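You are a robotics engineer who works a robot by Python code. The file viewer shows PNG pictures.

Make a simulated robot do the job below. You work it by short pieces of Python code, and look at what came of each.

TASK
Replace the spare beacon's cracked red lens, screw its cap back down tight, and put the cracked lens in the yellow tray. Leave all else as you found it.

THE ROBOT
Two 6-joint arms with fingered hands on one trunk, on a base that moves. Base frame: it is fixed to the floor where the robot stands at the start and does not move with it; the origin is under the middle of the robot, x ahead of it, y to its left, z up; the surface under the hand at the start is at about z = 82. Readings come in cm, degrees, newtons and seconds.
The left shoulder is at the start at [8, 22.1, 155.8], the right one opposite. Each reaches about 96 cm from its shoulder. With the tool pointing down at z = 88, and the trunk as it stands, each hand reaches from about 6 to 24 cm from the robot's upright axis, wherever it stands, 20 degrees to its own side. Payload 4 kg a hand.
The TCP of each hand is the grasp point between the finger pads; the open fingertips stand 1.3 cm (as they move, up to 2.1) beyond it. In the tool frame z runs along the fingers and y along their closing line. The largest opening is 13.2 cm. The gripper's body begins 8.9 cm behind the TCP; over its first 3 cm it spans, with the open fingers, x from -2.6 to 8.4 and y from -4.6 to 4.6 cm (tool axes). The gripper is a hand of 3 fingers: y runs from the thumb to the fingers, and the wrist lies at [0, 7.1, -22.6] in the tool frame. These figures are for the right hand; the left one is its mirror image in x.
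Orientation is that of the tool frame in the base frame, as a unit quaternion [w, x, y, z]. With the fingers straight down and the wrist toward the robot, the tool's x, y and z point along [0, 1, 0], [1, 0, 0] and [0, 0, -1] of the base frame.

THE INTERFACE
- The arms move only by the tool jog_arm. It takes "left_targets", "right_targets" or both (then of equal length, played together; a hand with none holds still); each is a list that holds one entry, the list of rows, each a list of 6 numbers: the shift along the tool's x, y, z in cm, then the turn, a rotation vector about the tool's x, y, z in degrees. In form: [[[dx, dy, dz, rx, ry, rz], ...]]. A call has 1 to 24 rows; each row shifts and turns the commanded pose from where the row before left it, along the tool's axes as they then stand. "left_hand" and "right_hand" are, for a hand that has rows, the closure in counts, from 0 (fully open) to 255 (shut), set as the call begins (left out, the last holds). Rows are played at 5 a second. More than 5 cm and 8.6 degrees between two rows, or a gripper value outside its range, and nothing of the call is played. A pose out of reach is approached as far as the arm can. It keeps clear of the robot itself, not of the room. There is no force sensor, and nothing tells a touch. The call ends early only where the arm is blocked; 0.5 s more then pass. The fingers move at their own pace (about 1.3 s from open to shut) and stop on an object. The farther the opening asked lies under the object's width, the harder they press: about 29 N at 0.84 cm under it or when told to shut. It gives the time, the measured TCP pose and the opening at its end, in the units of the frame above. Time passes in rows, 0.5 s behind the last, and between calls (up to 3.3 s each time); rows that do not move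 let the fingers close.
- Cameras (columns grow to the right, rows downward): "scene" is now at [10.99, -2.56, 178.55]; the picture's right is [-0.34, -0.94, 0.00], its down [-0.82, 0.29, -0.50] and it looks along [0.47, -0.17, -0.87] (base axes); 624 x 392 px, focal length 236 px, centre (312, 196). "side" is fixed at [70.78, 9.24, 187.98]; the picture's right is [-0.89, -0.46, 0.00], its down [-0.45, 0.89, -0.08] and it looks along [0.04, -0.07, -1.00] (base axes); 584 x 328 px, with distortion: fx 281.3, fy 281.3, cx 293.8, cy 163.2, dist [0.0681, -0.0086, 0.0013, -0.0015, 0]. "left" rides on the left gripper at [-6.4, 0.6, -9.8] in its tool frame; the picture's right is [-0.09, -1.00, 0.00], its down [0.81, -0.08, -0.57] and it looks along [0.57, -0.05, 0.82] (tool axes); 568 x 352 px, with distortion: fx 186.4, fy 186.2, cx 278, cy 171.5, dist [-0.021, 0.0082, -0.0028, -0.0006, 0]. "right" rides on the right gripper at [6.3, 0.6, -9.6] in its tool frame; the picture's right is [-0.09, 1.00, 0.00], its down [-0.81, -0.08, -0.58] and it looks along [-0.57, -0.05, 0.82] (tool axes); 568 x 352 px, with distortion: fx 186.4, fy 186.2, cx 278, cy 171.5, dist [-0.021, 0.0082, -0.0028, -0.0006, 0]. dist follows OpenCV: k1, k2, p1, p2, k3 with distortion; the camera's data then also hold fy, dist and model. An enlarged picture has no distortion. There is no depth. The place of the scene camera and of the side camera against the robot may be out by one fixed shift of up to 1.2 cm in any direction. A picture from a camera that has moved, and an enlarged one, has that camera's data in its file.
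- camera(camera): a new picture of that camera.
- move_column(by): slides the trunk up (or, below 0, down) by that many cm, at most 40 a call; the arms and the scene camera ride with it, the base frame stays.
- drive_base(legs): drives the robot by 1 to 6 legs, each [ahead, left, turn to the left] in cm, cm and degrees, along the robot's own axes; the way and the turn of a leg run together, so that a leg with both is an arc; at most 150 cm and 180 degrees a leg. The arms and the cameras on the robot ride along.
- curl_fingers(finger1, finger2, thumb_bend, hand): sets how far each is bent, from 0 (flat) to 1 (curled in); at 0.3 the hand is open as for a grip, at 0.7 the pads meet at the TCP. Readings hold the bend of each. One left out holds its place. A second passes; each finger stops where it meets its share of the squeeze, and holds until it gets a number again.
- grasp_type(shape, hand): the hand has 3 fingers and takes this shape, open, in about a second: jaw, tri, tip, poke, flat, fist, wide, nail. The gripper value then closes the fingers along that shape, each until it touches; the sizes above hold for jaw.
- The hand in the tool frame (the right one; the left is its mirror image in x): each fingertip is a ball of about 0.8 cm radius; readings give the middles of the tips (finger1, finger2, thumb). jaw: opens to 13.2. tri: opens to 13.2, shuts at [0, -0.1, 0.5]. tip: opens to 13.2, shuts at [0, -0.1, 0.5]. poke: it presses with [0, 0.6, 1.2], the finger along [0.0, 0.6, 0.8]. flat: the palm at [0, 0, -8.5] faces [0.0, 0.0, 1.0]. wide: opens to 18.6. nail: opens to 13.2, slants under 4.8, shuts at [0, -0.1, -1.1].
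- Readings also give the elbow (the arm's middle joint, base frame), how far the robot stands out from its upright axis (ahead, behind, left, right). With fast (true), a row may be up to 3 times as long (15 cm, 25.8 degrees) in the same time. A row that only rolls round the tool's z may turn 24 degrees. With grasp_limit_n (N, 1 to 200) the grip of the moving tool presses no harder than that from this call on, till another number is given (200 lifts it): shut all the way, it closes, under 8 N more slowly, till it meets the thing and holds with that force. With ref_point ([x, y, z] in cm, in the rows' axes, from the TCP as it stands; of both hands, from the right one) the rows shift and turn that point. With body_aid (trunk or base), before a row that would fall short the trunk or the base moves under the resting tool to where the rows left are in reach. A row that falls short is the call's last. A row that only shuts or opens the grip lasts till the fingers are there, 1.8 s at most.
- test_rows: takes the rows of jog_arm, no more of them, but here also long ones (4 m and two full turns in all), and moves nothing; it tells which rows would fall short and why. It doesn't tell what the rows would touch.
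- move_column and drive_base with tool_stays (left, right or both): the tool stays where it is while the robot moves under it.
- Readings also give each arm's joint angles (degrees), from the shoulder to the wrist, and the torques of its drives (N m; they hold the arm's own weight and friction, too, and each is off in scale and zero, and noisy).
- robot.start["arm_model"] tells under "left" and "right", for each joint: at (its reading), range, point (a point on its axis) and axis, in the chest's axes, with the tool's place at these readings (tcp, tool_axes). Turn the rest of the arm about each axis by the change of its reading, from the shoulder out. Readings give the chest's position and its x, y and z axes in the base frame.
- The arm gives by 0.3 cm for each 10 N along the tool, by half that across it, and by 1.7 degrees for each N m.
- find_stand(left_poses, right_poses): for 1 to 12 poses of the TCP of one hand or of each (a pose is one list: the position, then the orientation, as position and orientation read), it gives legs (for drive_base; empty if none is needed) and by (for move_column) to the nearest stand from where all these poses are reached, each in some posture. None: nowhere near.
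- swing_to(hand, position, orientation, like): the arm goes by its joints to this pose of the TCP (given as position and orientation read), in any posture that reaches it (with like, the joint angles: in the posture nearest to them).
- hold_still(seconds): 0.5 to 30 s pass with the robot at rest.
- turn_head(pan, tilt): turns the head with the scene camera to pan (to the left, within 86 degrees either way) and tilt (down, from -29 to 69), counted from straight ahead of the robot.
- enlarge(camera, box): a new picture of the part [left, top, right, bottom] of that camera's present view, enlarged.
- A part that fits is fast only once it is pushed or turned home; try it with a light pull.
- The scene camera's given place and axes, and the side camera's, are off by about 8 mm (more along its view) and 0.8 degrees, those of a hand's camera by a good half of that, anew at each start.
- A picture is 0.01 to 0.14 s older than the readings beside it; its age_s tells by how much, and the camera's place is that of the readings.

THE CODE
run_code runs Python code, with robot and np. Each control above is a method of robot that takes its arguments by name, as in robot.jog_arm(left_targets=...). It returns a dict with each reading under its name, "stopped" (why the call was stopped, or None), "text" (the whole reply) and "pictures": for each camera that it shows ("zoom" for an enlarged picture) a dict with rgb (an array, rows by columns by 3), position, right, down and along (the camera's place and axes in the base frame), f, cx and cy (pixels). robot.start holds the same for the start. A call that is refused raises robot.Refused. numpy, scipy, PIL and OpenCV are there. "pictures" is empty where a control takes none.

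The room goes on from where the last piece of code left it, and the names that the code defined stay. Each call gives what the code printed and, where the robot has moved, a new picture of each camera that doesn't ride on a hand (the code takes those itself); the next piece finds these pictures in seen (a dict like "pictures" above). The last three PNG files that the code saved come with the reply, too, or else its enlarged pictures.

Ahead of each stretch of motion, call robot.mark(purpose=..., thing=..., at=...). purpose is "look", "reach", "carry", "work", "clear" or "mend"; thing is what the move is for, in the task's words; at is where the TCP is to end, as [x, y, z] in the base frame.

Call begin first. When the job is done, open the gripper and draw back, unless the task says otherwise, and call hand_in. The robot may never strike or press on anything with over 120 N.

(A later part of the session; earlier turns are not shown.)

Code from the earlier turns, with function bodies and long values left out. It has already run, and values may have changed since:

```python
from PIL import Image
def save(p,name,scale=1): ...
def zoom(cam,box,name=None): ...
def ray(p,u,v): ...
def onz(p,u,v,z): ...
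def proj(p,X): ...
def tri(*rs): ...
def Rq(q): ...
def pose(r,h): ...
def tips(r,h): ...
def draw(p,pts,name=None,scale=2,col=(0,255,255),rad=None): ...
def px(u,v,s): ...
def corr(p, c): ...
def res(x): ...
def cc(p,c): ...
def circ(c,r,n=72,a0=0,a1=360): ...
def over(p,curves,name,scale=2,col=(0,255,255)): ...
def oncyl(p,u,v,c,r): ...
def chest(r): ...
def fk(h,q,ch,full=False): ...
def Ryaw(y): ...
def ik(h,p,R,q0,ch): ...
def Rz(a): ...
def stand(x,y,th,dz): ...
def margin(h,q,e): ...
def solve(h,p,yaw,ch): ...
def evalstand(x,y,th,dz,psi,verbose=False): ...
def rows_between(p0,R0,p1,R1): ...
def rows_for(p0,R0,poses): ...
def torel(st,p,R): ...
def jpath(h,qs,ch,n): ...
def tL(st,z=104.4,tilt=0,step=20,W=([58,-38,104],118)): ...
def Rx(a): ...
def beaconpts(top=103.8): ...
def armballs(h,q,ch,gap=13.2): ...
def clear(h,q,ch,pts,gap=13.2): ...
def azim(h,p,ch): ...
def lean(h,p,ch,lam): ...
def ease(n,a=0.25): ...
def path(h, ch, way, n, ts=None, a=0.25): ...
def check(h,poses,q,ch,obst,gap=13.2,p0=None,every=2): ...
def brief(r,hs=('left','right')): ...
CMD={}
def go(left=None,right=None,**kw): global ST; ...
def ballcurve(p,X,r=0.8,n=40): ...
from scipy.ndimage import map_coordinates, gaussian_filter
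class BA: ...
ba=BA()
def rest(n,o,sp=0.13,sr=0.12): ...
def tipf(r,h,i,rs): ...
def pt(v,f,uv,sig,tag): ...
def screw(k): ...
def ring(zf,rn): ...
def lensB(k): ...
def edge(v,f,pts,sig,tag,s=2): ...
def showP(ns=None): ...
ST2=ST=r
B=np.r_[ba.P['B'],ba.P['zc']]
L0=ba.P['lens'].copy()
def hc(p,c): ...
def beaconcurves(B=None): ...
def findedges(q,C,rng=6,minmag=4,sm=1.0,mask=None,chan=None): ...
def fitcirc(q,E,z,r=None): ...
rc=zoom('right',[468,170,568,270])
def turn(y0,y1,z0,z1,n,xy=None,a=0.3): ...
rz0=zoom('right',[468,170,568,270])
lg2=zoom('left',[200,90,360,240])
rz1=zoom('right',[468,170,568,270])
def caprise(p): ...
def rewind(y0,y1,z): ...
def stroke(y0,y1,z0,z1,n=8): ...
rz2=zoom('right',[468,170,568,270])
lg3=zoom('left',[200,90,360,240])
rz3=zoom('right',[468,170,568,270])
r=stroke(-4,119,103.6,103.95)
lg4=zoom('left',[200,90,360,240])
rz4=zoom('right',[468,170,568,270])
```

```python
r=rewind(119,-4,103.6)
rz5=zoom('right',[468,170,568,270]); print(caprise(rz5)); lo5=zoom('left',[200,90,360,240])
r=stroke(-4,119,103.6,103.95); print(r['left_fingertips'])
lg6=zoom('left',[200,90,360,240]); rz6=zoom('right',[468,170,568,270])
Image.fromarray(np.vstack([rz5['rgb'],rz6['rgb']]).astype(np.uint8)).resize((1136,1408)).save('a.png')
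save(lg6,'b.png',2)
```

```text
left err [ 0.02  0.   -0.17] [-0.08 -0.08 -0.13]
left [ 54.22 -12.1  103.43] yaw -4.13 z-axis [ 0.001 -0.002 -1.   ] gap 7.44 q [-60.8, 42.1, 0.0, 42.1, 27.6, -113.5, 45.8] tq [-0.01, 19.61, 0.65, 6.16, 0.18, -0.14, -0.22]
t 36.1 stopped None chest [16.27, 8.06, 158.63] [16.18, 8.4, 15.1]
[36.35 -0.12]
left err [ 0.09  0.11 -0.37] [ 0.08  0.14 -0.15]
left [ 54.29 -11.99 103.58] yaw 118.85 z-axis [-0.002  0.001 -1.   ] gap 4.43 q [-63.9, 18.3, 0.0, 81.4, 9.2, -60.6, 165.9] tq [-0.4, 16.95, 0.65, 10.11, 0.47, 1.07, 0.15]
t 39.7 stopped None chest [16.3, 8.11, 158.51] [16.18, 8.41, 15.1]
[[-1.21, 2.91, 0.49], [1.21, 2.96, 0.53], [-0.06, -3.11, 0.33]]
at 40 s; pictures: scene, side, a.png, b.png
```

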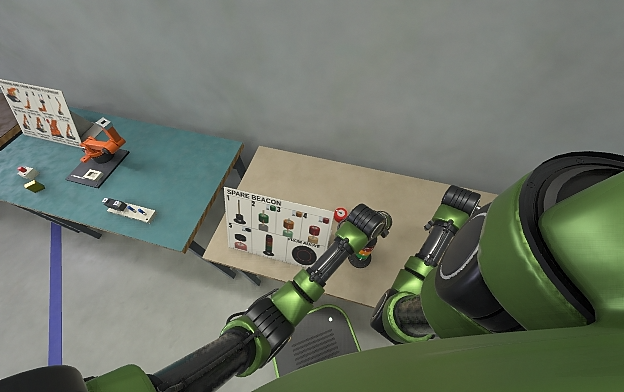

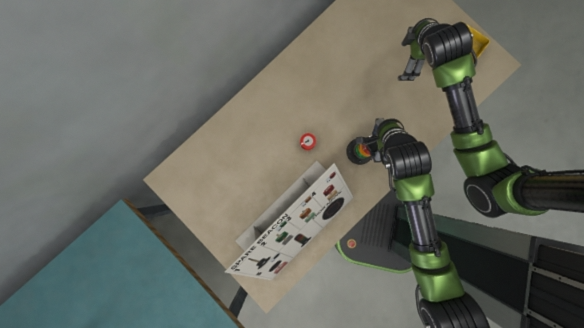

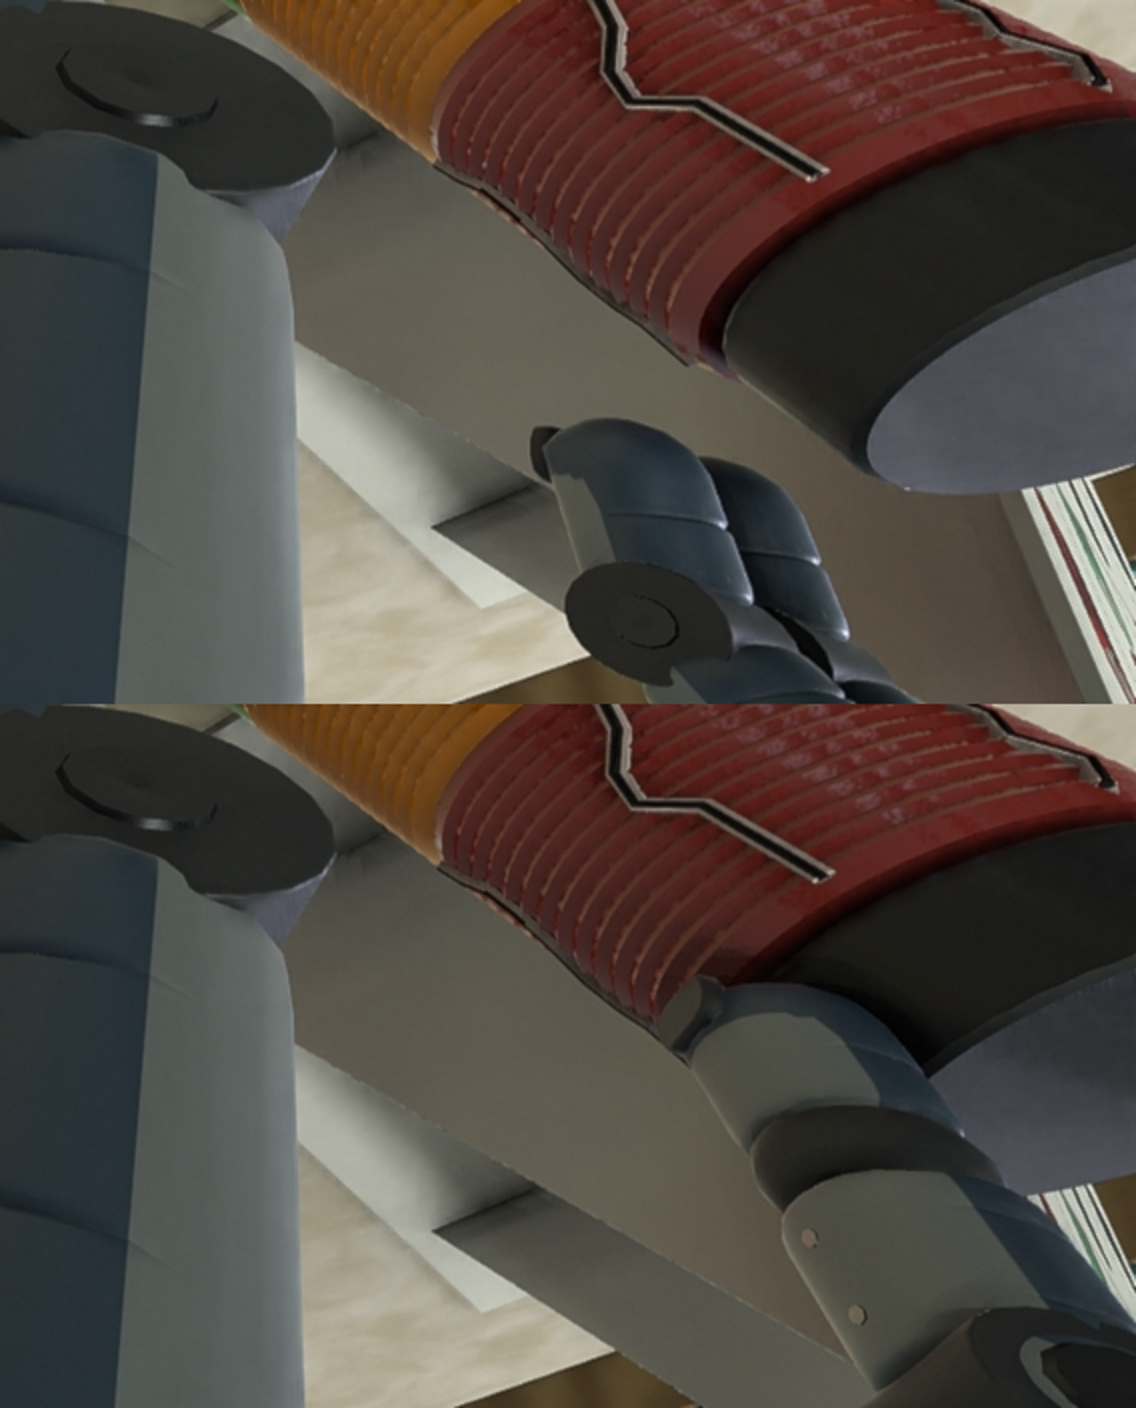

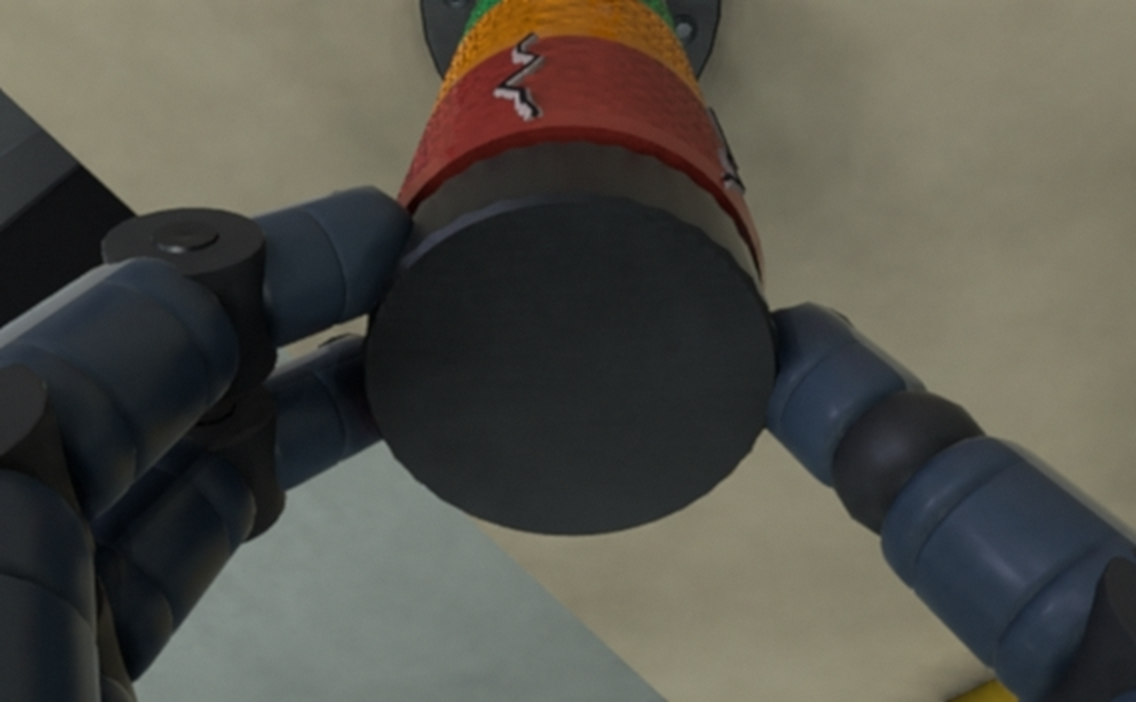

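```python
r=rewind(119,-4,103.7)
rz7=zoom('right',[468,170,568,270]); lo7=zoom('left',[200,90,360,240])
r=stroke(-4,119,103.7,104.05); print(r['left_fingertips'])
lg8=zoom('left',[200,90,360,240]); rz8=zoom('right',[468,170,568,270])
Image.fromarray(np.vstack([rz7['rgb'],rz8['rgb']]).astype(np.uint8)).resize((1136,1408)).save('a.png')
save(lg8,'b.png',2)
def rise(p):
    q=hc(p,'right')
    zs=[]
    for C,rng,ch in ((circ([B[0],B[1],B[2]-0.05],2.6,25,235,290),9,[-1,0,2]),(lensB(1)(ba.P,0)[225:290:3],5,[0,1,0])):
        E=findedges(q,C,rng=rng,minmag=2,chan=ch); r_=np.hypot(*(C[0]-B)[:2])
        zs.append(np.median([oncyl(q,u,v,B,r_)[0][2] for u,v in E]))
    return round(zs[0]-zs[1],3)
print([rise(p) for p in (rc,rz2,rz5,rz7)])
```

```text
left err [-0.05  0.1  -0.14] [-0.09 -0.24 -0.13]
left [ 54.15 -12.   103.56] yaw -4.13 z-axis [ 0.004 -0.002 -1.   ] gap 7.33 q [-60.7, 41.8, 0.0, 43.1, 27.8, -113.9, 46.0] tq [-0.11, 19.43, 0.44, 5.58, 0.18, -0.11, -0.24]
t 42.7 stopped None chest [16.19, 8.19, 158.54] [16.18, 8.4, 15.1]
left err [ 0.    0.05 -0.45] [ 0.03 -0.11 -0.04]
left [ 54.2  -12.05 103.6 ] yaw 118.96 z-axis [ 0.002  0.001 -1.   ] gap 4.58 q [-64.0, 18.2, 0.0, 81.6, 8.9, -60.6, 166.2] tq [0.17, 19.85, 0.64, 10.72, 0.23, 1.85, 0.03]
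t 46.1 stopped None chest [16.19, 8.22, 158.53] [16.18, 8.4, 15.1]
[[-1.18, 2.96, 0.47], [1.26, 3.0, 0.46], [0.01, -3.12, 0.33]]
[np.float64(6.077), np.float64(6.133), np.float64(6.229), np.float64(6.282)]
at 46 s; pictures: scene, side, a.png, b.png
```

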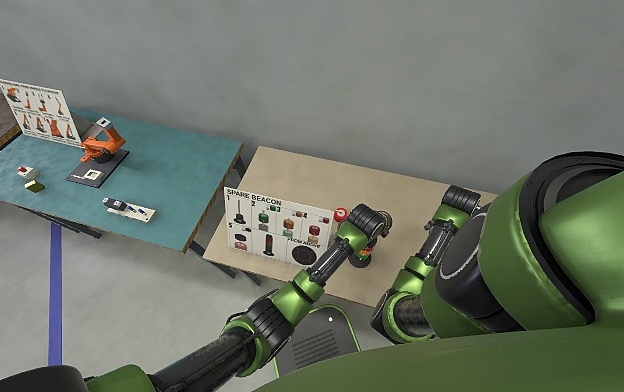

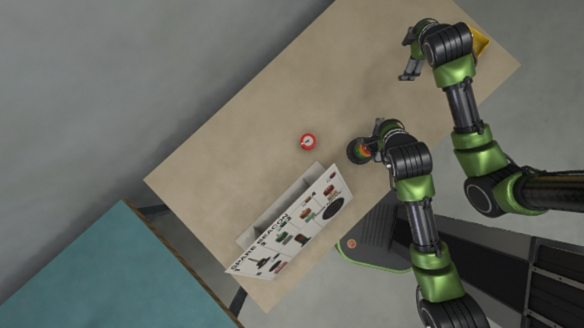

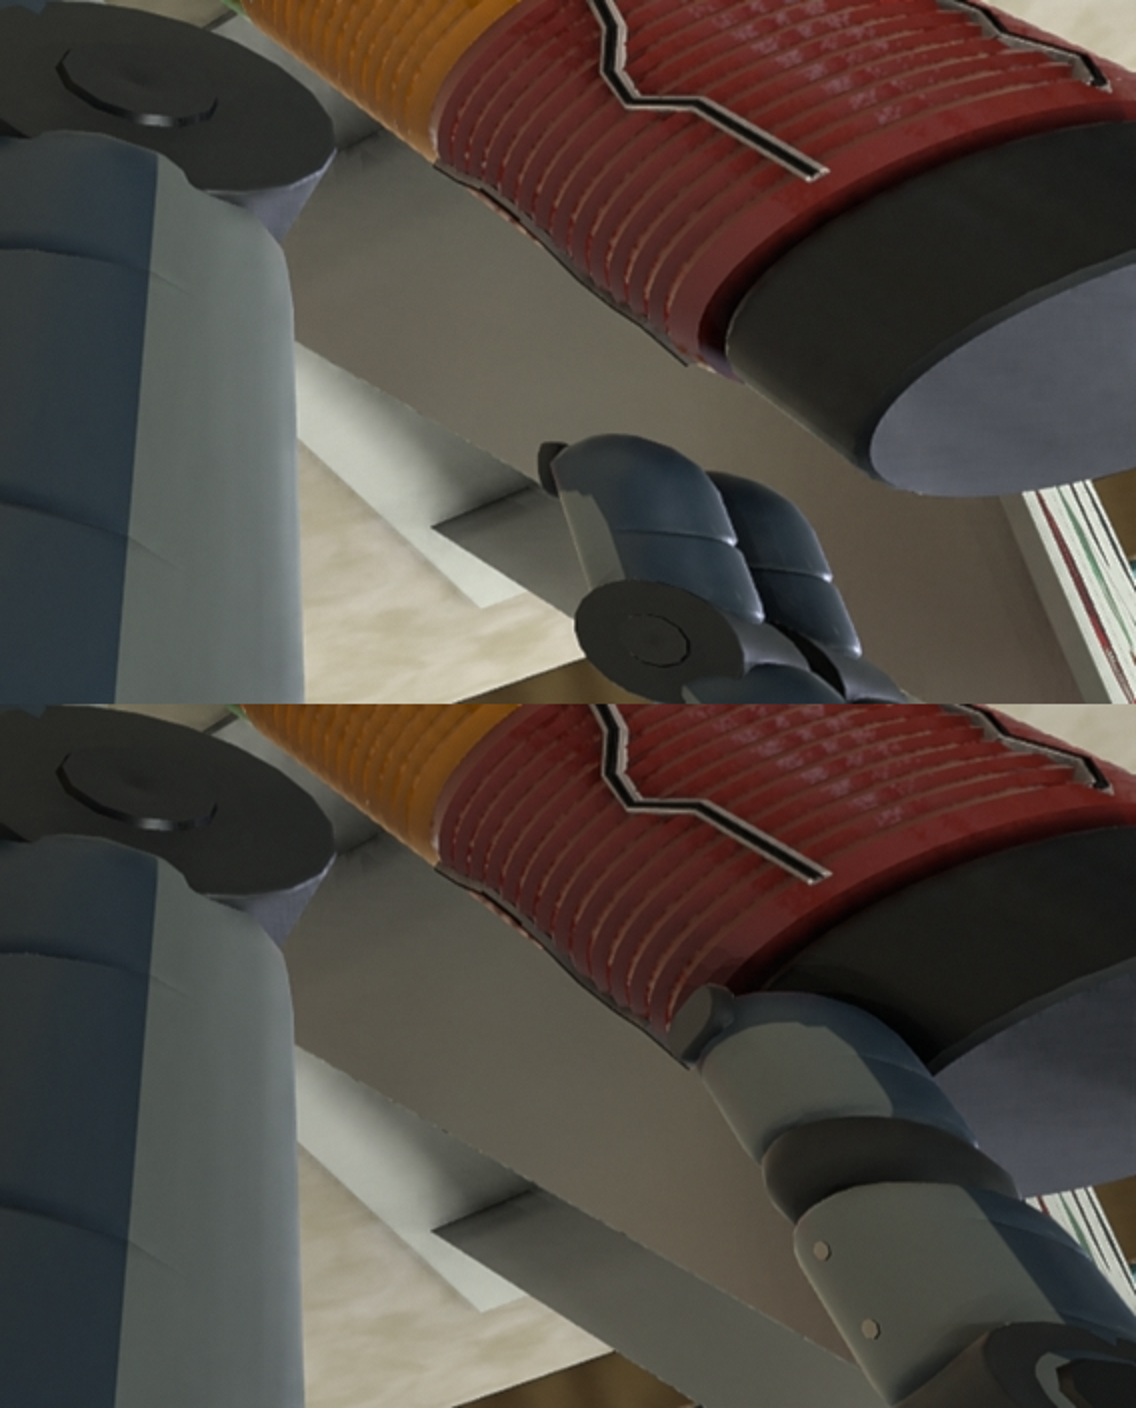

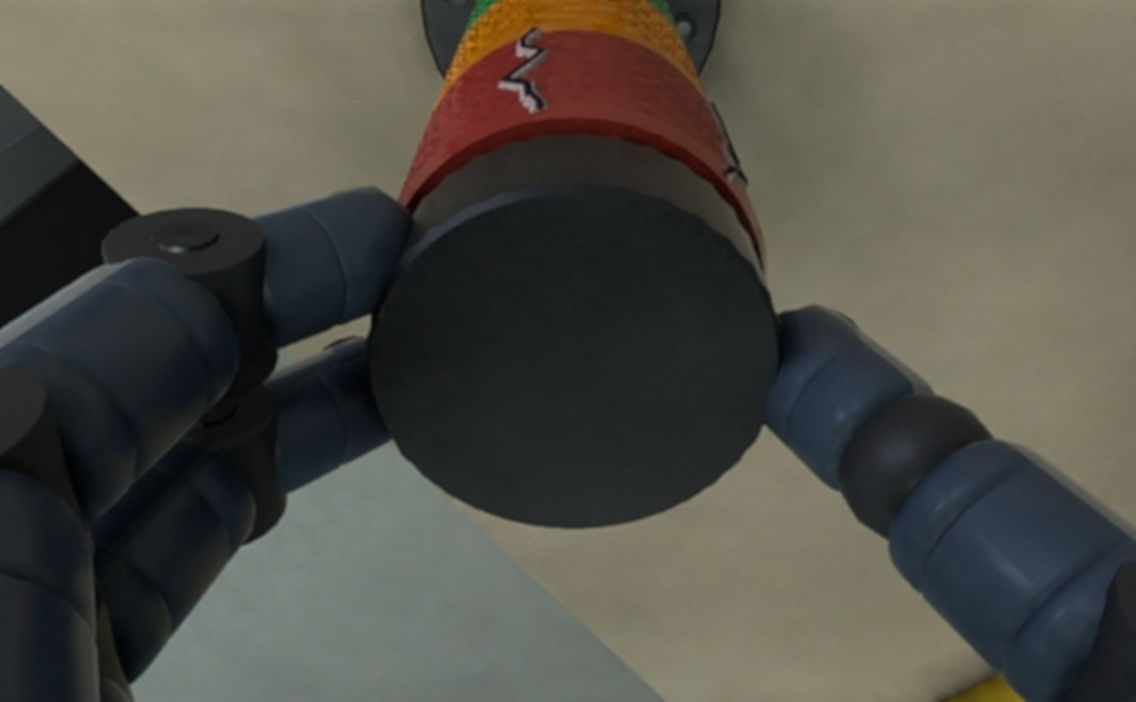

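```python
total=615; z=103.7
for k in range(3):
    z+=0.05
    r=rewind(119,-4,z); print('rise',rise(zoom('right',[468,170,568,270])))
    r=stroke(-4,119,z,z+0.35); total+=123
    ez=r['left_position'][2]-(z+0.35); tq=r['left_joint torques'][3]
    print('total',total,'ez',ez,'tq',tq)
    if ez>-0.25 or tq<8.6 or r['stopped']: break
lg9=zoom('left',[200,90,360,240]); rz9=zoom('right',[468,170,568,270])
Image.fromarray(np.vstack([rz8['rgb'],rz9['rgb']]).astype(np.uint8)).resize((1136,1408)).save('a.png')
save(lg9,'b.png',2)
```

```text
left err [ 0.   -0.02 -0.02] [-0.16  0.01 -0.13]
left [ 54.2  -12.12 103.73] yaw -4.13 z-axis [-0.    -0.003 -1.   ] gap 7.38 q [-60.8, 42.0, 0.0, 42.7, 27.8, -113.8, 46.1] tq [0.11, 19.29, 0.54, 5.77, 0.2, -0.09, -0.22]
t 49.2 stopped None chest [16.2, 8.19, 158.54] [16.18, 8.4, 15.1]
rise 6.322
left err [ 0.22  0.06 -0.5 ] [ 0.08  0.14 -0.18]
left [ 54.42 -12.04 103.6 ] yaw 118.82 z-axis [-0.002  0.001 -1.   ] gap 4.57 q [-64.0, 18.3, 0.0, 81.6, 9.0, -60.8, 166.0] tq [-0.5, 17.33, 0.26, 9.7, 0.46, 0.54, 0.2]
t 52.8 stopped None chest [16.3, 8.05, 158.67] [16.18, 8.41, 15.1]
total 738 ez -0.5 tq 9.7
left err [-0.02  0.11 -0.08] [-0.33 -0.15 -0.13]
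left [ 54.18 -11.99 103.72] yaw -4.13 z-axis [ 0.003 -0.006 -1.   ] gap 7.3 q [-60.8, 41.9, 0.0, 43.0, 27.8, -113.8, 46.2] tq [0.63, 19.77, 0.63, 5.72, 0.21, -0.16, -0.22]
t 55.8 stopped None chest [16.17, 8.03, 158.66] [16.18, 8.4, 15.1]
rise 6.262
left err [ 0.1   0.11 -0.47] [ 0.05  0.25 -0.04]
left [ 54.3  -11.99 103.68] yaw 118.96 z-axis [-0.004  0.001 -1.   ] gap 4.58 q [-63.9, 18.4, 0.0, 81.7, 9.0, -61.1, 166.2] tq [-0.81, 17.06, 0.18, 10.64, 0.56, 0.64, 0.2]
t 59.5 stopped None chest [16.42, 8.12, 158.57] [16.18, 8.41, 15.1]
total 861 ez -0.46999999999998465 tq 10.64
left err [-0.02  0.    0.04] [-0.24  0.09  0.11]
left [ 54.18 -12.1  103.89] yaw -3.89 z-axis [-0.002 -0.004 -1.   ] gap 7.3 q [-60.7, 42.0, 0.0, 42.9, 28.1, -114.0, 46.3] tq [0.2, 19.11, 0.79, 6.1, 0.15, -0.27, -0.18]
t 62.5 stopped None chest [16.18, 8.15, 158.6] [16.18, 8.4, 15.1]
rise 6.288
left err [ 0.18  0.07 -0.36] [-0.09  0.33  0.07]
left [ 54.38 -12.03 103.84] yaw 119.07 z-axis [-0.006 -0.002 -1.   ] gap 4.53 q [-63.9, 18.3, 0.0, 81.8, 9.0, -61.1, 166.4] tq [-0.6, 16.91, 0.62, 9.78, 0.46, 0.86, 0.2]
t 66.1 stopped None chest [16.41, 8.03, 158.56] [16.18, 8.41, 15.1]
total 984 ez -0.3599999999999852 tq 9.78
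at 66 s; pictures: scene, side, a.png, b.png
```

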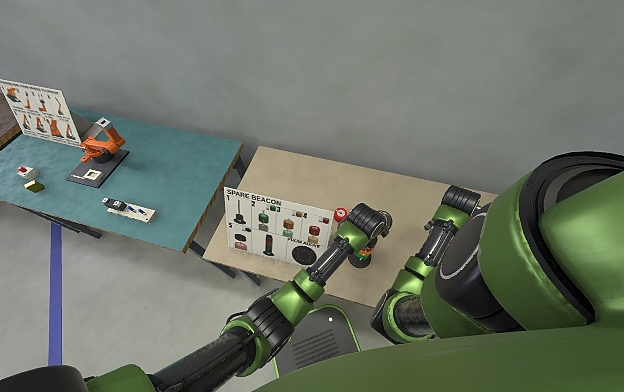

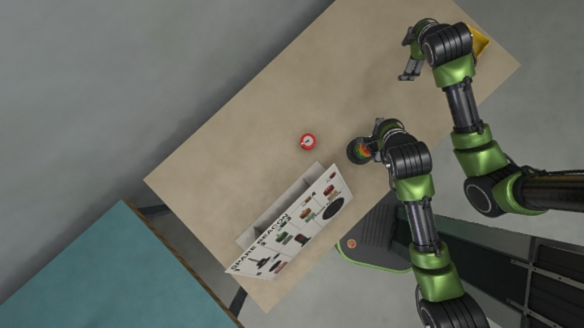

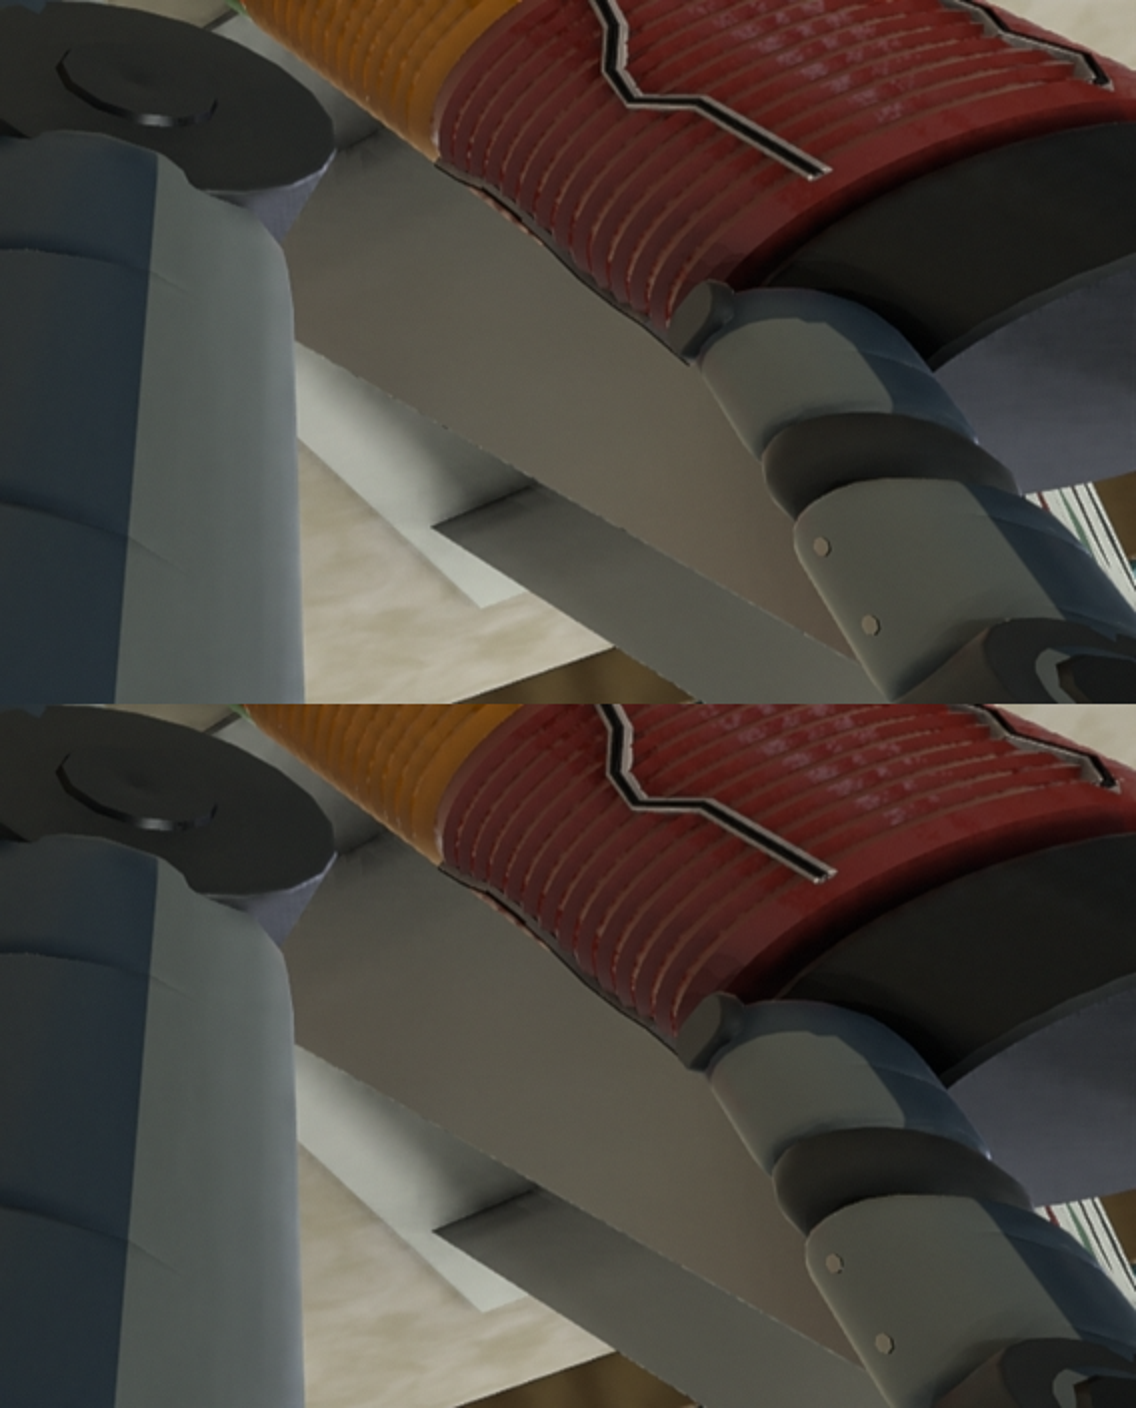

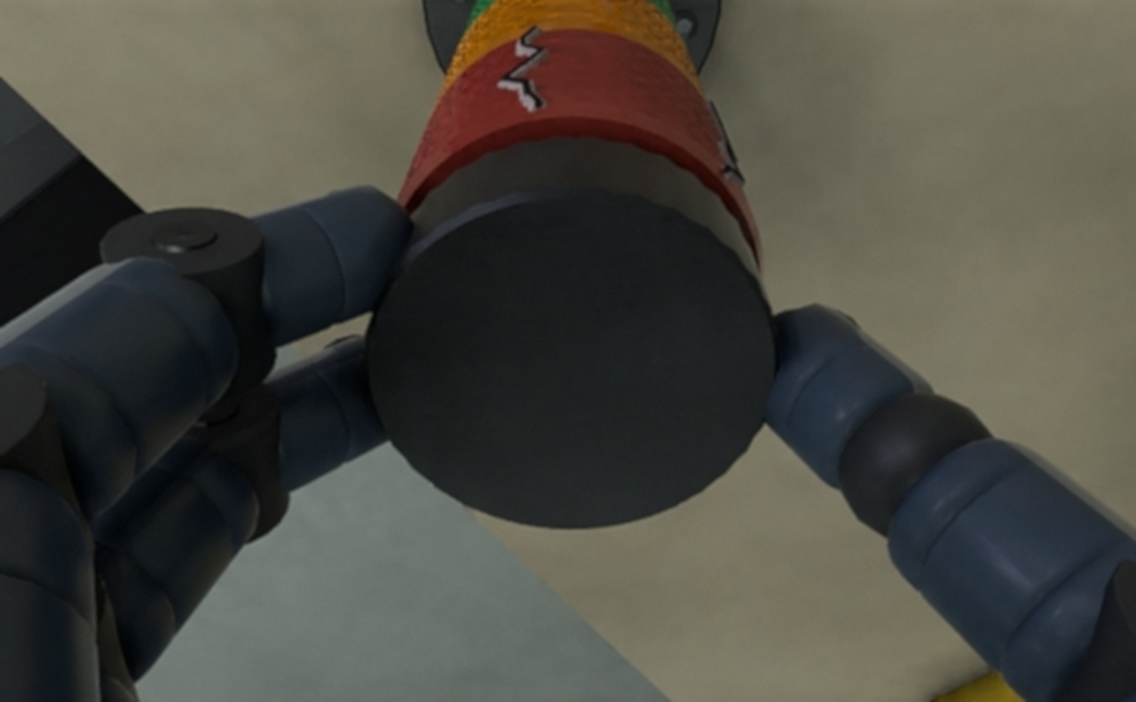

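```python
def rise2(p,g):
    q=hc(p,'right'); zs=[]
    for C,rng,ch in ((circ([B[0],B[1],B[2]-0.12+g],2.6,25,228,268),8,[-1,0,2]),(lensB(1)(ba.P,0)[225:290:3],5,[0,1,0])):
        E=findedges(q,C,rng=rng,minmag=1.5,chan=ch); r_=np.hypot(*(C[0]-B)[:2])
        zz=[oncyl(q,u,v,B,r_)[0][2] for u,v in E]; zs.append(np.median(zz))
    return round(zs[0]-zs[1],3)
for a,p in ((0,rc),(123,rz1),(246,rz3),(369,rz4),(492,rz6),(615,rz8),(984,rz9)): print(a,rise2(p,a/360*0.15))
rz9b=zoom('right',[518,180,568,230]); save(rz9b,'a.png',2)
```

```text
0 6.074
123 6.262
246 6.273
369 6.317
492 6.175
615 6.337
984 6.437
at 66 s; pictures: a.png
```

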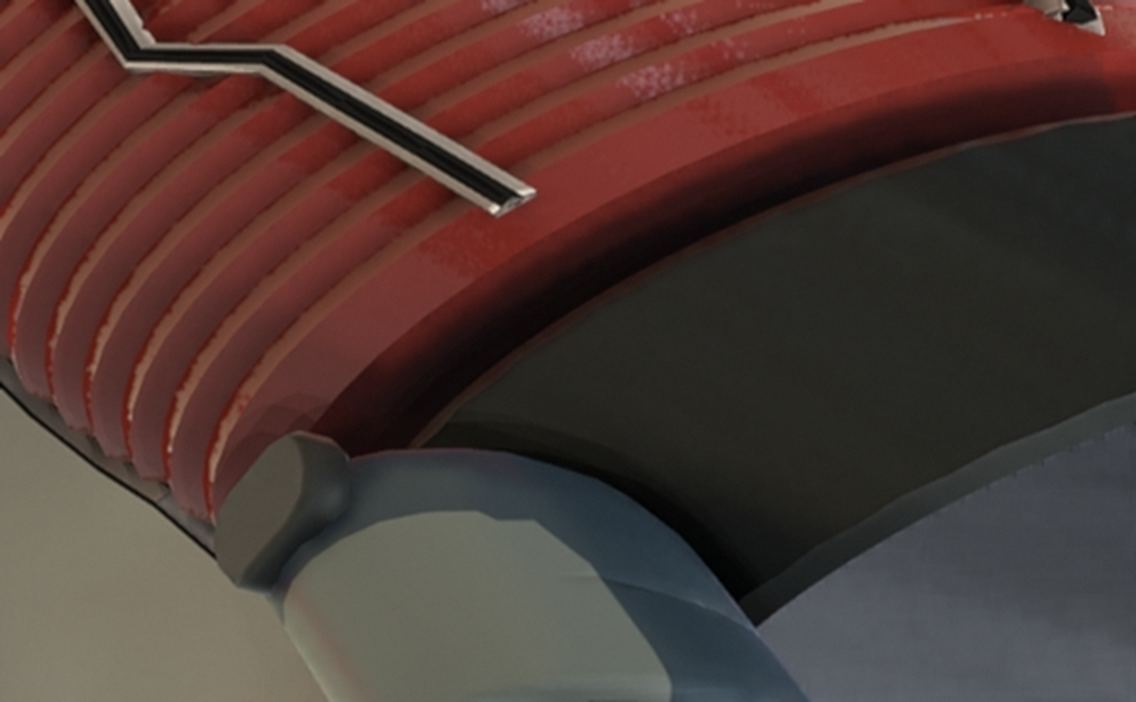

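```python
def rise3(p,g):
    q=hc(p,'right'); zs=[]
    for C,rng,ch in ((circ([B[0],B[1],B[2]-0.12+g],2.6,25,235,290),10,[-1,0,2]),(lensB(1)(ba.P,0)[225:290:3],5,[0,1,0])):
        E=findedges(q,C,rng=rng,minmag=2,chan=ch); r_=np.hypot(*(C[0]-B)[:2])
        zs.append(np.median([oncyl(q,u,v,B,r_)[0][2] for u,v in E]))
    return round(zs[0]-zs[1]-6.077,3)
print([rise3(p,g) for p,g in ((rc,0),(rz2,.05),(rz5,.15),(rz7,.2))])
z=103.95
r=rewind(119,-4,z); rz10=zoom('right',[468,170,568,270]); print('rise',rise3(rz10,0.35))
r=stroke(-4,119,z,z+0.35); total+=123
lg11=zoom('left',[200,90,360,240]); rz11=zoom('right',[468,170,568,270])
Image.fromarray(np.vstack([rz10['rgb'],rz11['rgb']]).astype(np.uint8)).resize((1136,1408)).save('a.png')
save(lg11,'b.png',2)
```

```text
[np.float64(-0.0), np.float64(0.055), np.float64(0.152), np.float64(0.206)]
left err [-0.09 -0.01  0.04] [-0.33 -0.15 -0.05]
left [ 54.11 -12.11 103.99] yaw -4.05 z-axis [ 0.003 -0.006 -1.   ] gap 7.37 q [-60.8, 41.7, 0.0, 43.8, 28.0, -114.4, 46.5] tq [0.35, 19.06, 0.39, 5.87, 0.13, -0.19, -0.2]
t 69.2 stopped None chest [16.22, 7.99, 158.5] [16.18, 8.4, 15.1]
rise 0.38
left err [ 0.05  0.   -0.34] [-0.14  0.08  0.18]
left [ 54.25 -12.1  103.96] yaw 119.18 z-axis [-0.001 -0.002 -1.   ] gap 4.58 q [-64.0, 18.2, 0.0, 82.2, 8.9, -61.2, 166.5] tq [0.0, 16.6, 0.3, 9.55, 0.29, 0.33, 0.07]
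t 72.8 stopped None chest [16.35, 8.11, 158.49] [16.18, 8.4, 15.1]
at 73 s; pictures: scene, side, a.png, b.png
```

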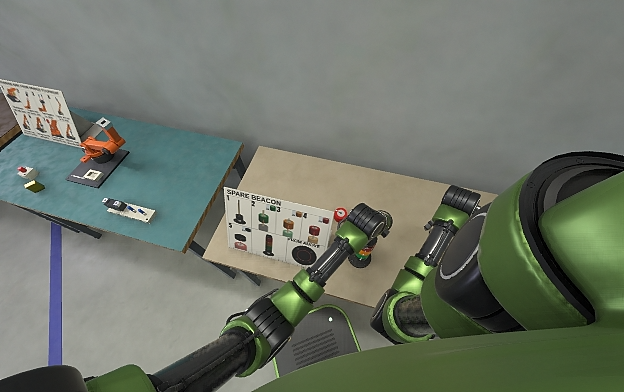

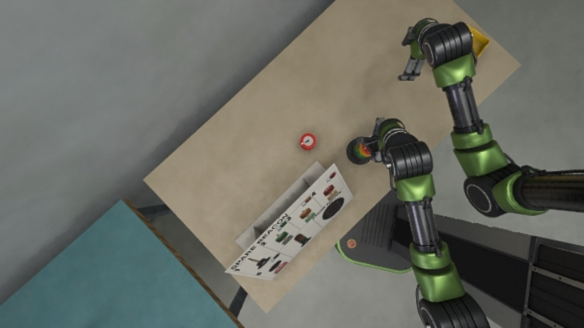

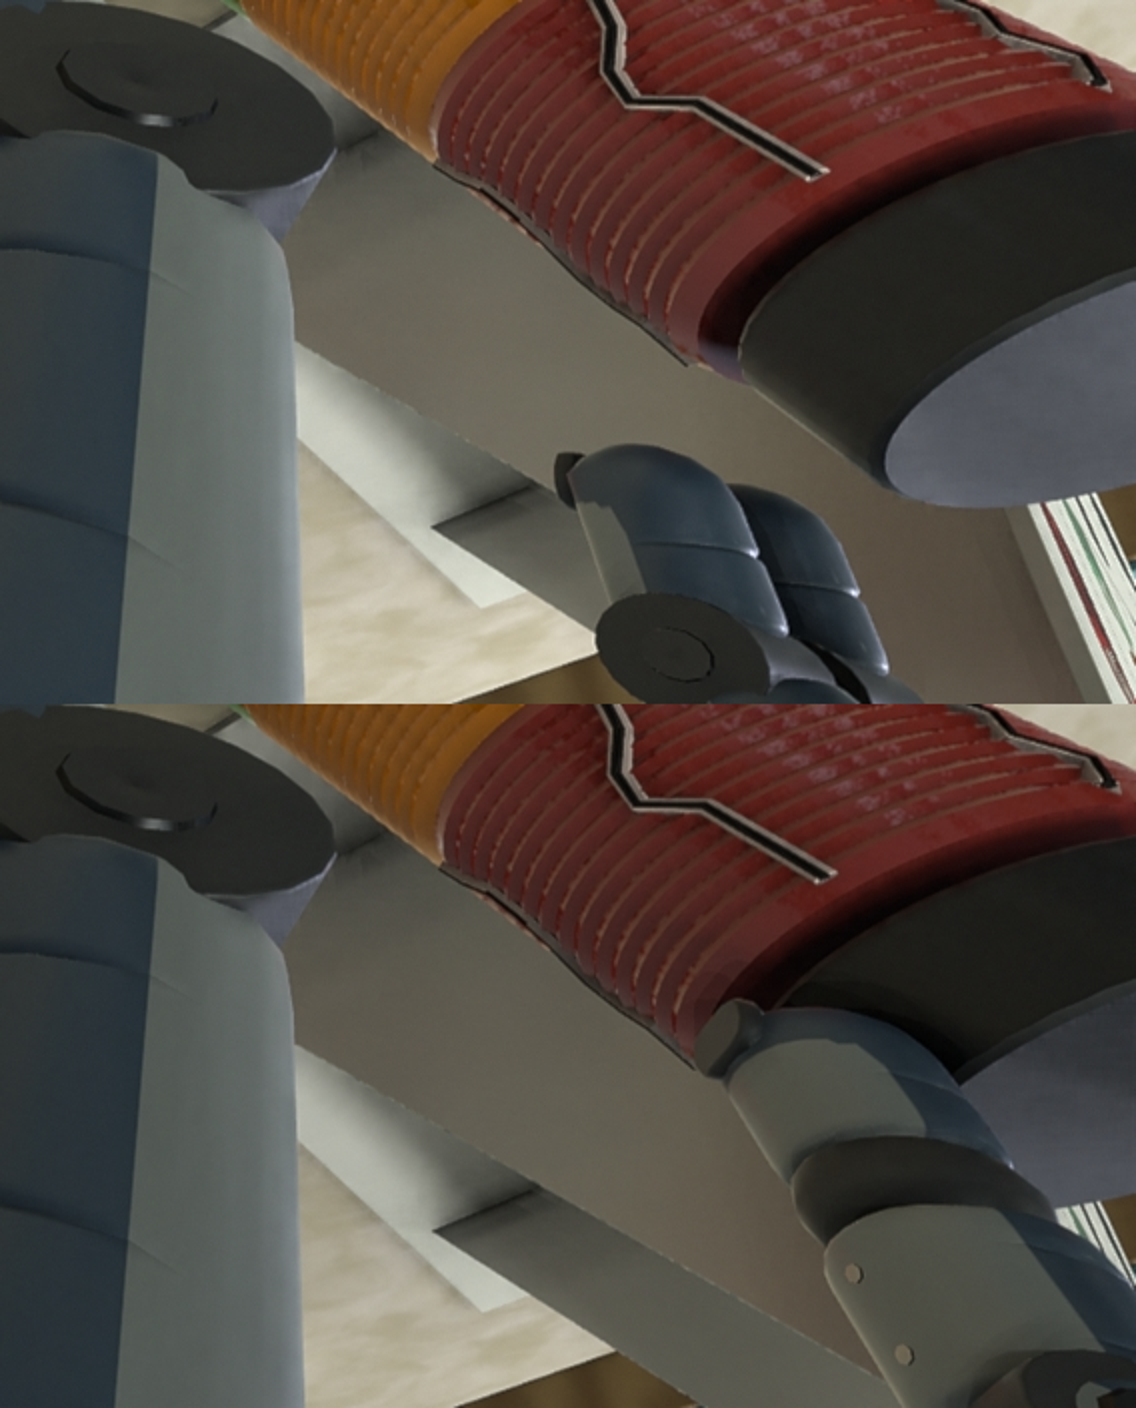

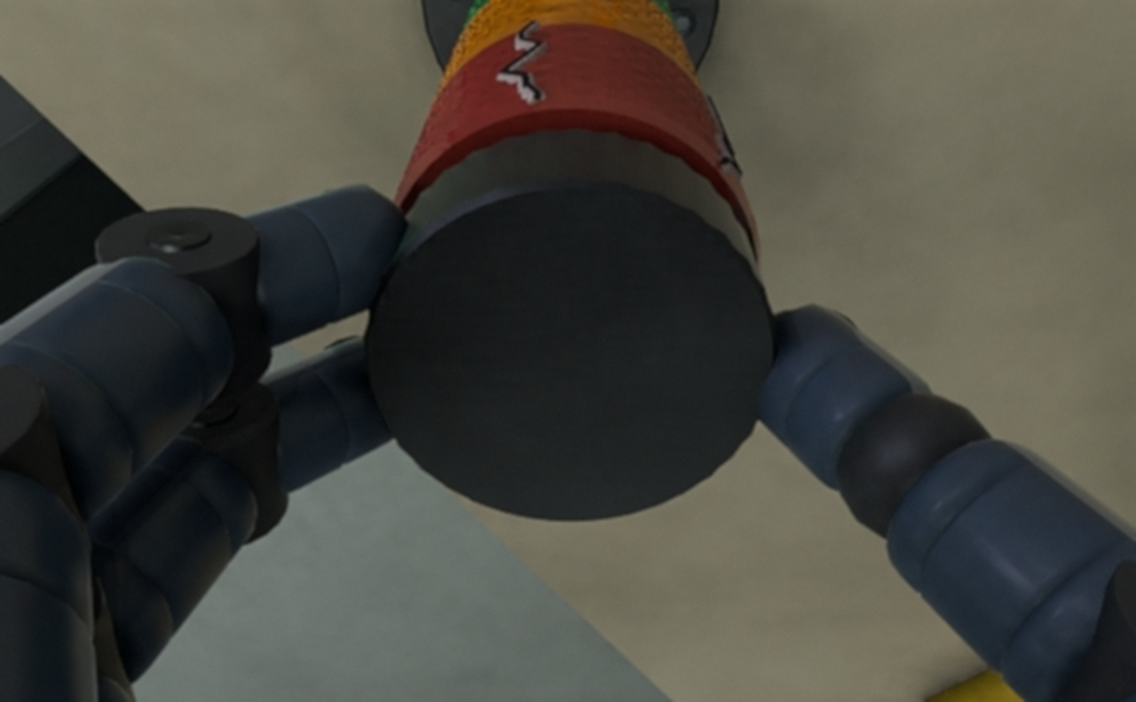

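```python
OPEN=[]
def unscrew(n):
    global total,r
    for k in range(n):
        g=total/360*0.143; z=103.57+g; y0=-4+max(0,(z-103.9))*8
        r=rewind(119,y0,z); p=zoom('right',[468,170,568,270]); OPEN.append((total,p)); m=rise3(p,g); print('RISE',total,m,'expected',round(g,2))
        r=stroke(y0,119,z,z+0.38); total+=119-y0
        ez=r['left_position'][2]-(z+0.38); tq=r['left_joint torques'][3]
        print('TOTAL',total,'ez %.2f'%ez,'tq',tq)
        if ez>-0.22 or tq<8.5 or r['stopped'] or m<g-0.09: break
    lg=zoom('left',[200,90,360,240]); rz=zoom('right',[468,170,568,270])
    Image.fromarray(np.vstack([OPEN[-1][1]['rgb'],rz['rgb']]).astype(np.uint8)).resize((1136,1408)).save('a.png')
    save(lg,'b.png',1); return lg,rz
lg12,rz12=unscrew(4)
```

```text
left err [-0.11  0.05 -0.09] [-0.32  0.01  0.04]
left [ 54.09 -12.05 103.92] yaw -3.08 z-axis [-0.    -0.006 -1.   ] gap 7.42 q [-60.7, 41.5, 0.0, 44.0, 28.6, -114.1, 47.5] tq [0.07, 18.86, -0.04, 6.65, 0.19, -0.33, -0.2]
t 75.9 stopped None chest [16.25, 8.07, 158.57] [16.18, 8.4, 15.1]
RISE 1107 0.407 expected 0.44
left err [ 0.01  0.04 -0.48] [-0.28  0.16  0.18]
left [ 54.21 -12.06 103.91] yaw 119.18 z-axis [-0.003 -0.005 -1.   ] gap 4.52 q [-64.0, 18.1, 0.0, 82.4, 8.9, -61.0, 166.5] tq [-0.3, 17.29, 0.76, 10.86, 0.24, 0.67, 0.12]
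t 79.6 stopped None chest [16.33, 8.1, 158.61] [16.18, 8.4, 15.1]
TOTAL 1229.1222000000002 ez -0.48 tq 10.86
left err [ 0.07  0.04 -0.12] [-0.16  0.    0.06]
left [ 54.27 -12.06 103.94] yaw -2.68 z-axis [-0.    -0.003 -1.   ] gap 7.39 q [-60.6, 41.5, 0.0, 44.2, 28.7, -114.1, 48.0] tq [0.2, 18.98, 0.66, 5.85, 0.22, -0.1, -0.19]
t 82.7 stopped None chest [16.17, 8.09, 158.46] [16.18, 8.4, 15.1]
RISE 1229.1222000000002 0.447 expected 0.49
left err [ 0.14 -0.02 -0.52] [-0.11 -0.03  0.18]
left [ 54.34 -12.12 103.92] yaw 119.18 z-axis [ 0.001 -0.002 -1.   ] gap 4.56 q [-64.1, 18.1, 0.0, 82.5, 8.6, -61.1, 166.7] tq [0.03, 19.5, 0.94, 11.73, 0.06, 0.93, 0.06]
t 86.3 stopped None chest [16.19, 8.1, 158.53] [16.18, 8.4, 15.1]
TOTAL 1350.856322786667 ez -0.52 tq 11.73
left err [-0.08  0.05 -0.1 ] [-0.24 -0.08 -0.  ]
left [ 54.12 -12.05 104.01] yaw -2.35 z-axis [ 0.001 -0.004 -1.   ] gap 7.46 q [-60.6, 41.4, 0.0, 44.5, 28.9, -114.1, 48.2] tq [0.36, 19.03, 0.14, 5.65, 0.18, -0.22, -0.19]
t 89.3 stopped None chest [16.17, 8.16, 158.49] [16.18, 8.4, 15.1]
RISE 1350.856322786667 0.487 expected 0.54
left err [ 0.11  0.01 -0.08] [-0.19 -0.17  0.07]
left [ 54.31 -12.09 104.41] yaw 119.07 z-axis [ 0.003 -0.003 -1.   ] gap 4.55 q [-64.1, 18.2, 0.0, 82.9, 8.7, -61.7, 166.5] tq [0.23, 13.29, 0.13, 6.52, 0.11, 0.22, -0.07]
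t 93.1 stopped None chest [16.15, 8.18, 158.49] [16.18, 8.41, 15.1]
TOTAL 1472.203601583145 ez -0.08 tq 6.52
at 93 s; pictures: scene, side, a.png, b.png
```

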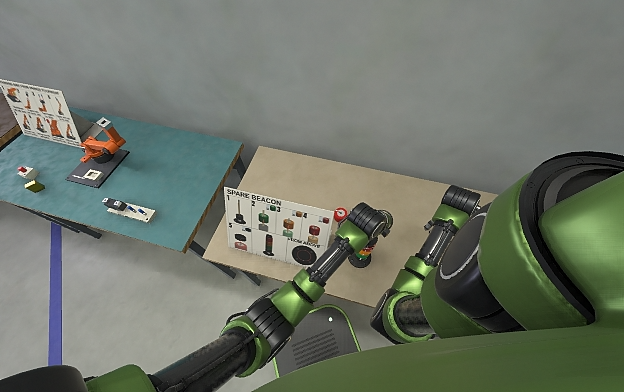

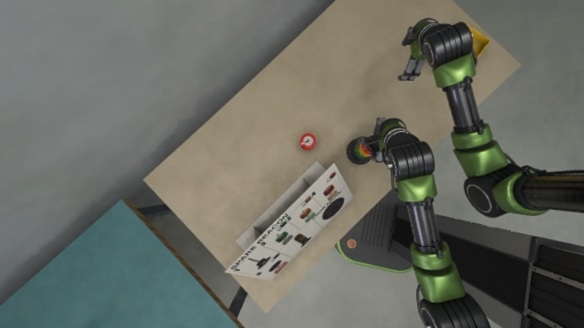

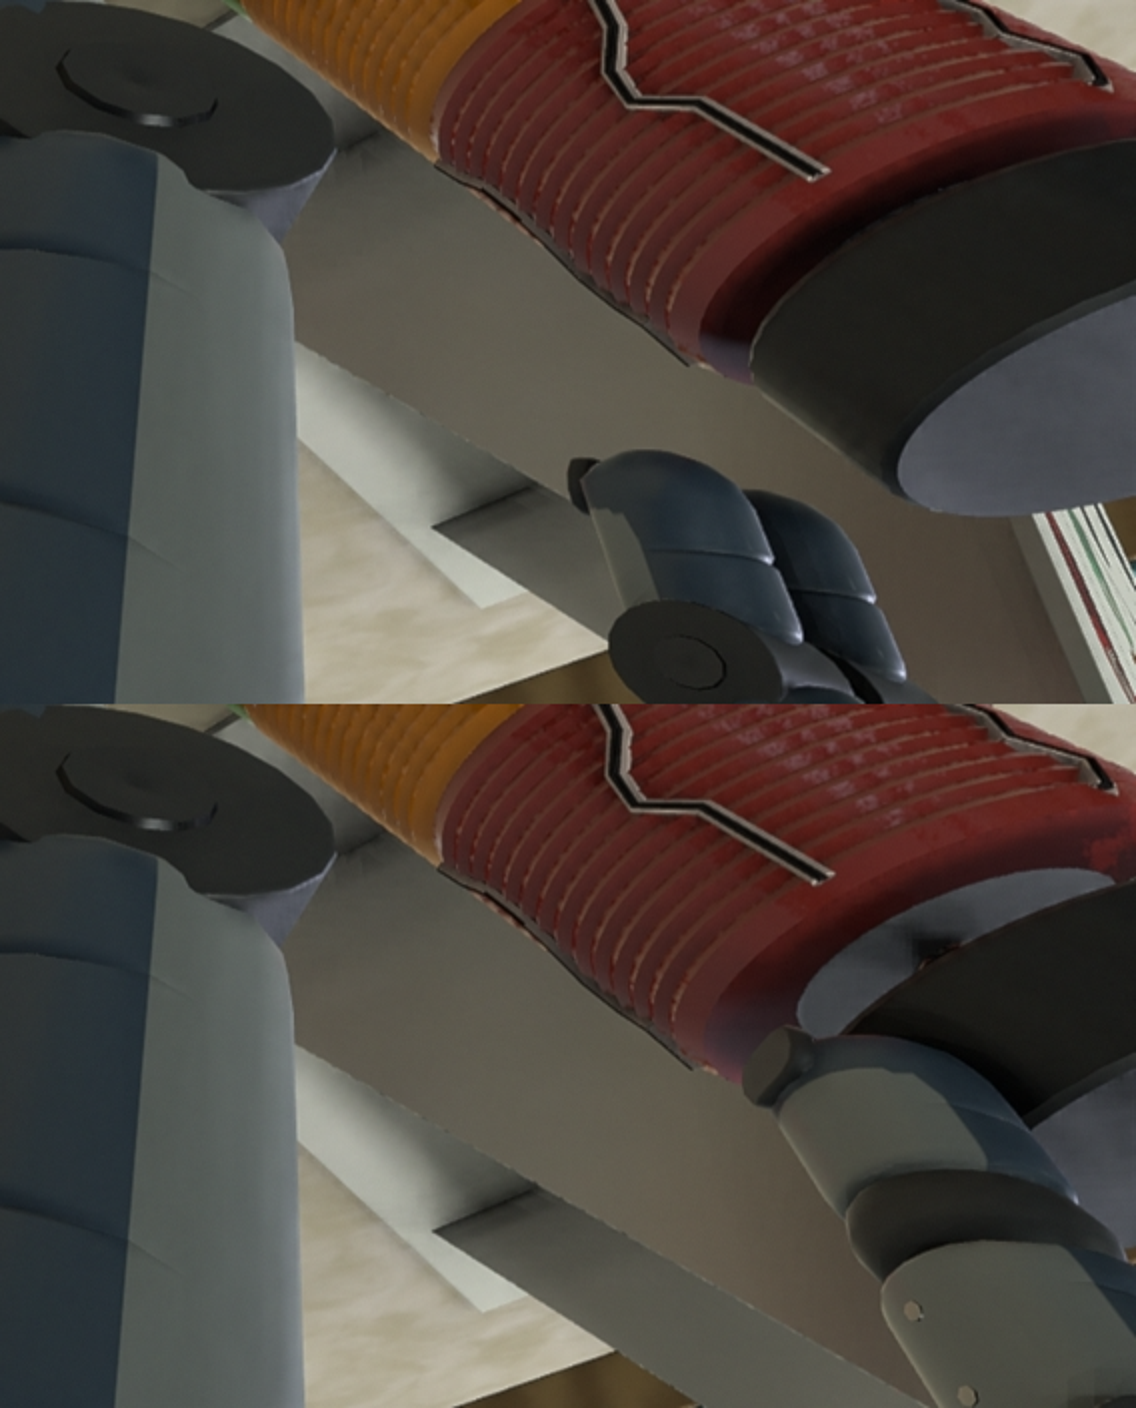

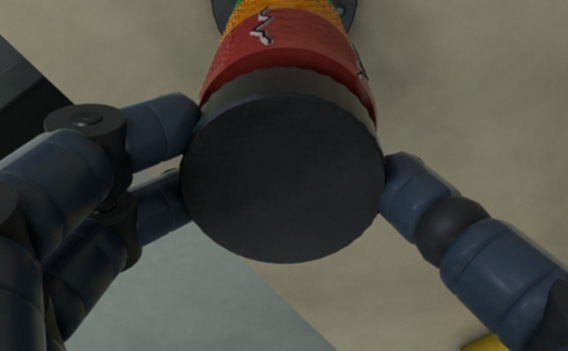

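```python
STfree=ST; CAPFREE=CMD['left']
lref=zoom('left',[220,60,340,200]); lreffull=robot.camera(camera='left')['pictures']['left']
ch2=chest(ST)
def camat(h,p,R,pic,rd):
    # the hand camera as it would stand at pose p,R
    q=hc(pic,h); p0,R0=pose(rd,h); M=R@R0.T; o=dict(q); o['position']=p+M@(q['position']-p0)
    for k in ('right','down','along'): o[k]=M@q[k]
    return o
for P_,y in (([47.5,13,106],130),([47,12,106],128),([46,10,106],128),([47,10,107],126),([45,12,106],130),([45,9,107],130)):
    q,e=solve('left',P_,y,ch2); c=camat('left',np.array(P_,float),Ryaw(y),lreffull,STfree)
    print(P_,y,q.round(),proj(c,[[B[0],B[1],z] for z in (97.6,103.4,108)]).round().tolist())
for y in (155,158,160,165):
    print(y,solve('right',[B[0],B[1],100.9],y,ch2)[0].round(),solve('right',[B[0],B[1],109],y,ch2)[0].round(),solve('right',[L0[0],L0[1],85.35],y-108,ch2)[0].round())
save(lreffull,'a.png',2)
```

```text
[47.5, 13, 106] 130 [-42. -14.   0. 122.  15. -71. 157.] [[439.0, 212.0], [474.0, 250.0], [517.0, 295.0]]
[47, 12, 106] 128 [-44. -13.   0. 122.  15. -72. 157.] [[446.0, 203.0], [485.0, 240.0], [534.0, 286.0]]
[46, 10, 106] 128 [-49. -13.   0. 122.  13. -71. 161.] [[449.0, 191.0], [491.0, 228.0], [545.0, 275.0]]
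[47, 10, 107] 126 [-47. -11.   0. 122.  15. -73. 159.] [[441.0, 186.0], [479.0, 220.0], [526.0, 262.0]]
[45, 12, 106] 130 [-47. -16.   0. 124.  13. -70. 161.] [[456.0, 199.0], [498.0, 237.0], [553.0, 284.0]]
[45, 9, 107] 130 [-52. -13.   0. 124.   9. -71. 167.] [[444.0, 182.0], [483.0, 216.0], [533.0, 258.0]]
155 [   9.  -30.    0.  125.  -23.  -61. -144.] [   9.  -29.    0.  138.  -20.  -75. -149.] [  4.  29.   0.  33. -22. -96. -31.]
158 [  10.  -31.    0.  126.  -20.  -60. -148.] [  10.  -29.    0.  138.  -18.  -73. -153.] [  3.  28.   0.  34. -24. -95. -33.]
160 [  10.  -31.    0.  126.  -18.  -59. -151.] [  10.  -30.    0.  139.  -17.  -72. -155.] [  3.  28.   0.  35. -25. -95. -35.]
165 [  12.  -31.    0.  126.  -14.  -57. -159.] [  12.  -30.    0.  139.  -12.  -71. -162.] [  2.  26.   0.  37. -27. -94. -39.]
at 93 s; pictures: a.png
```

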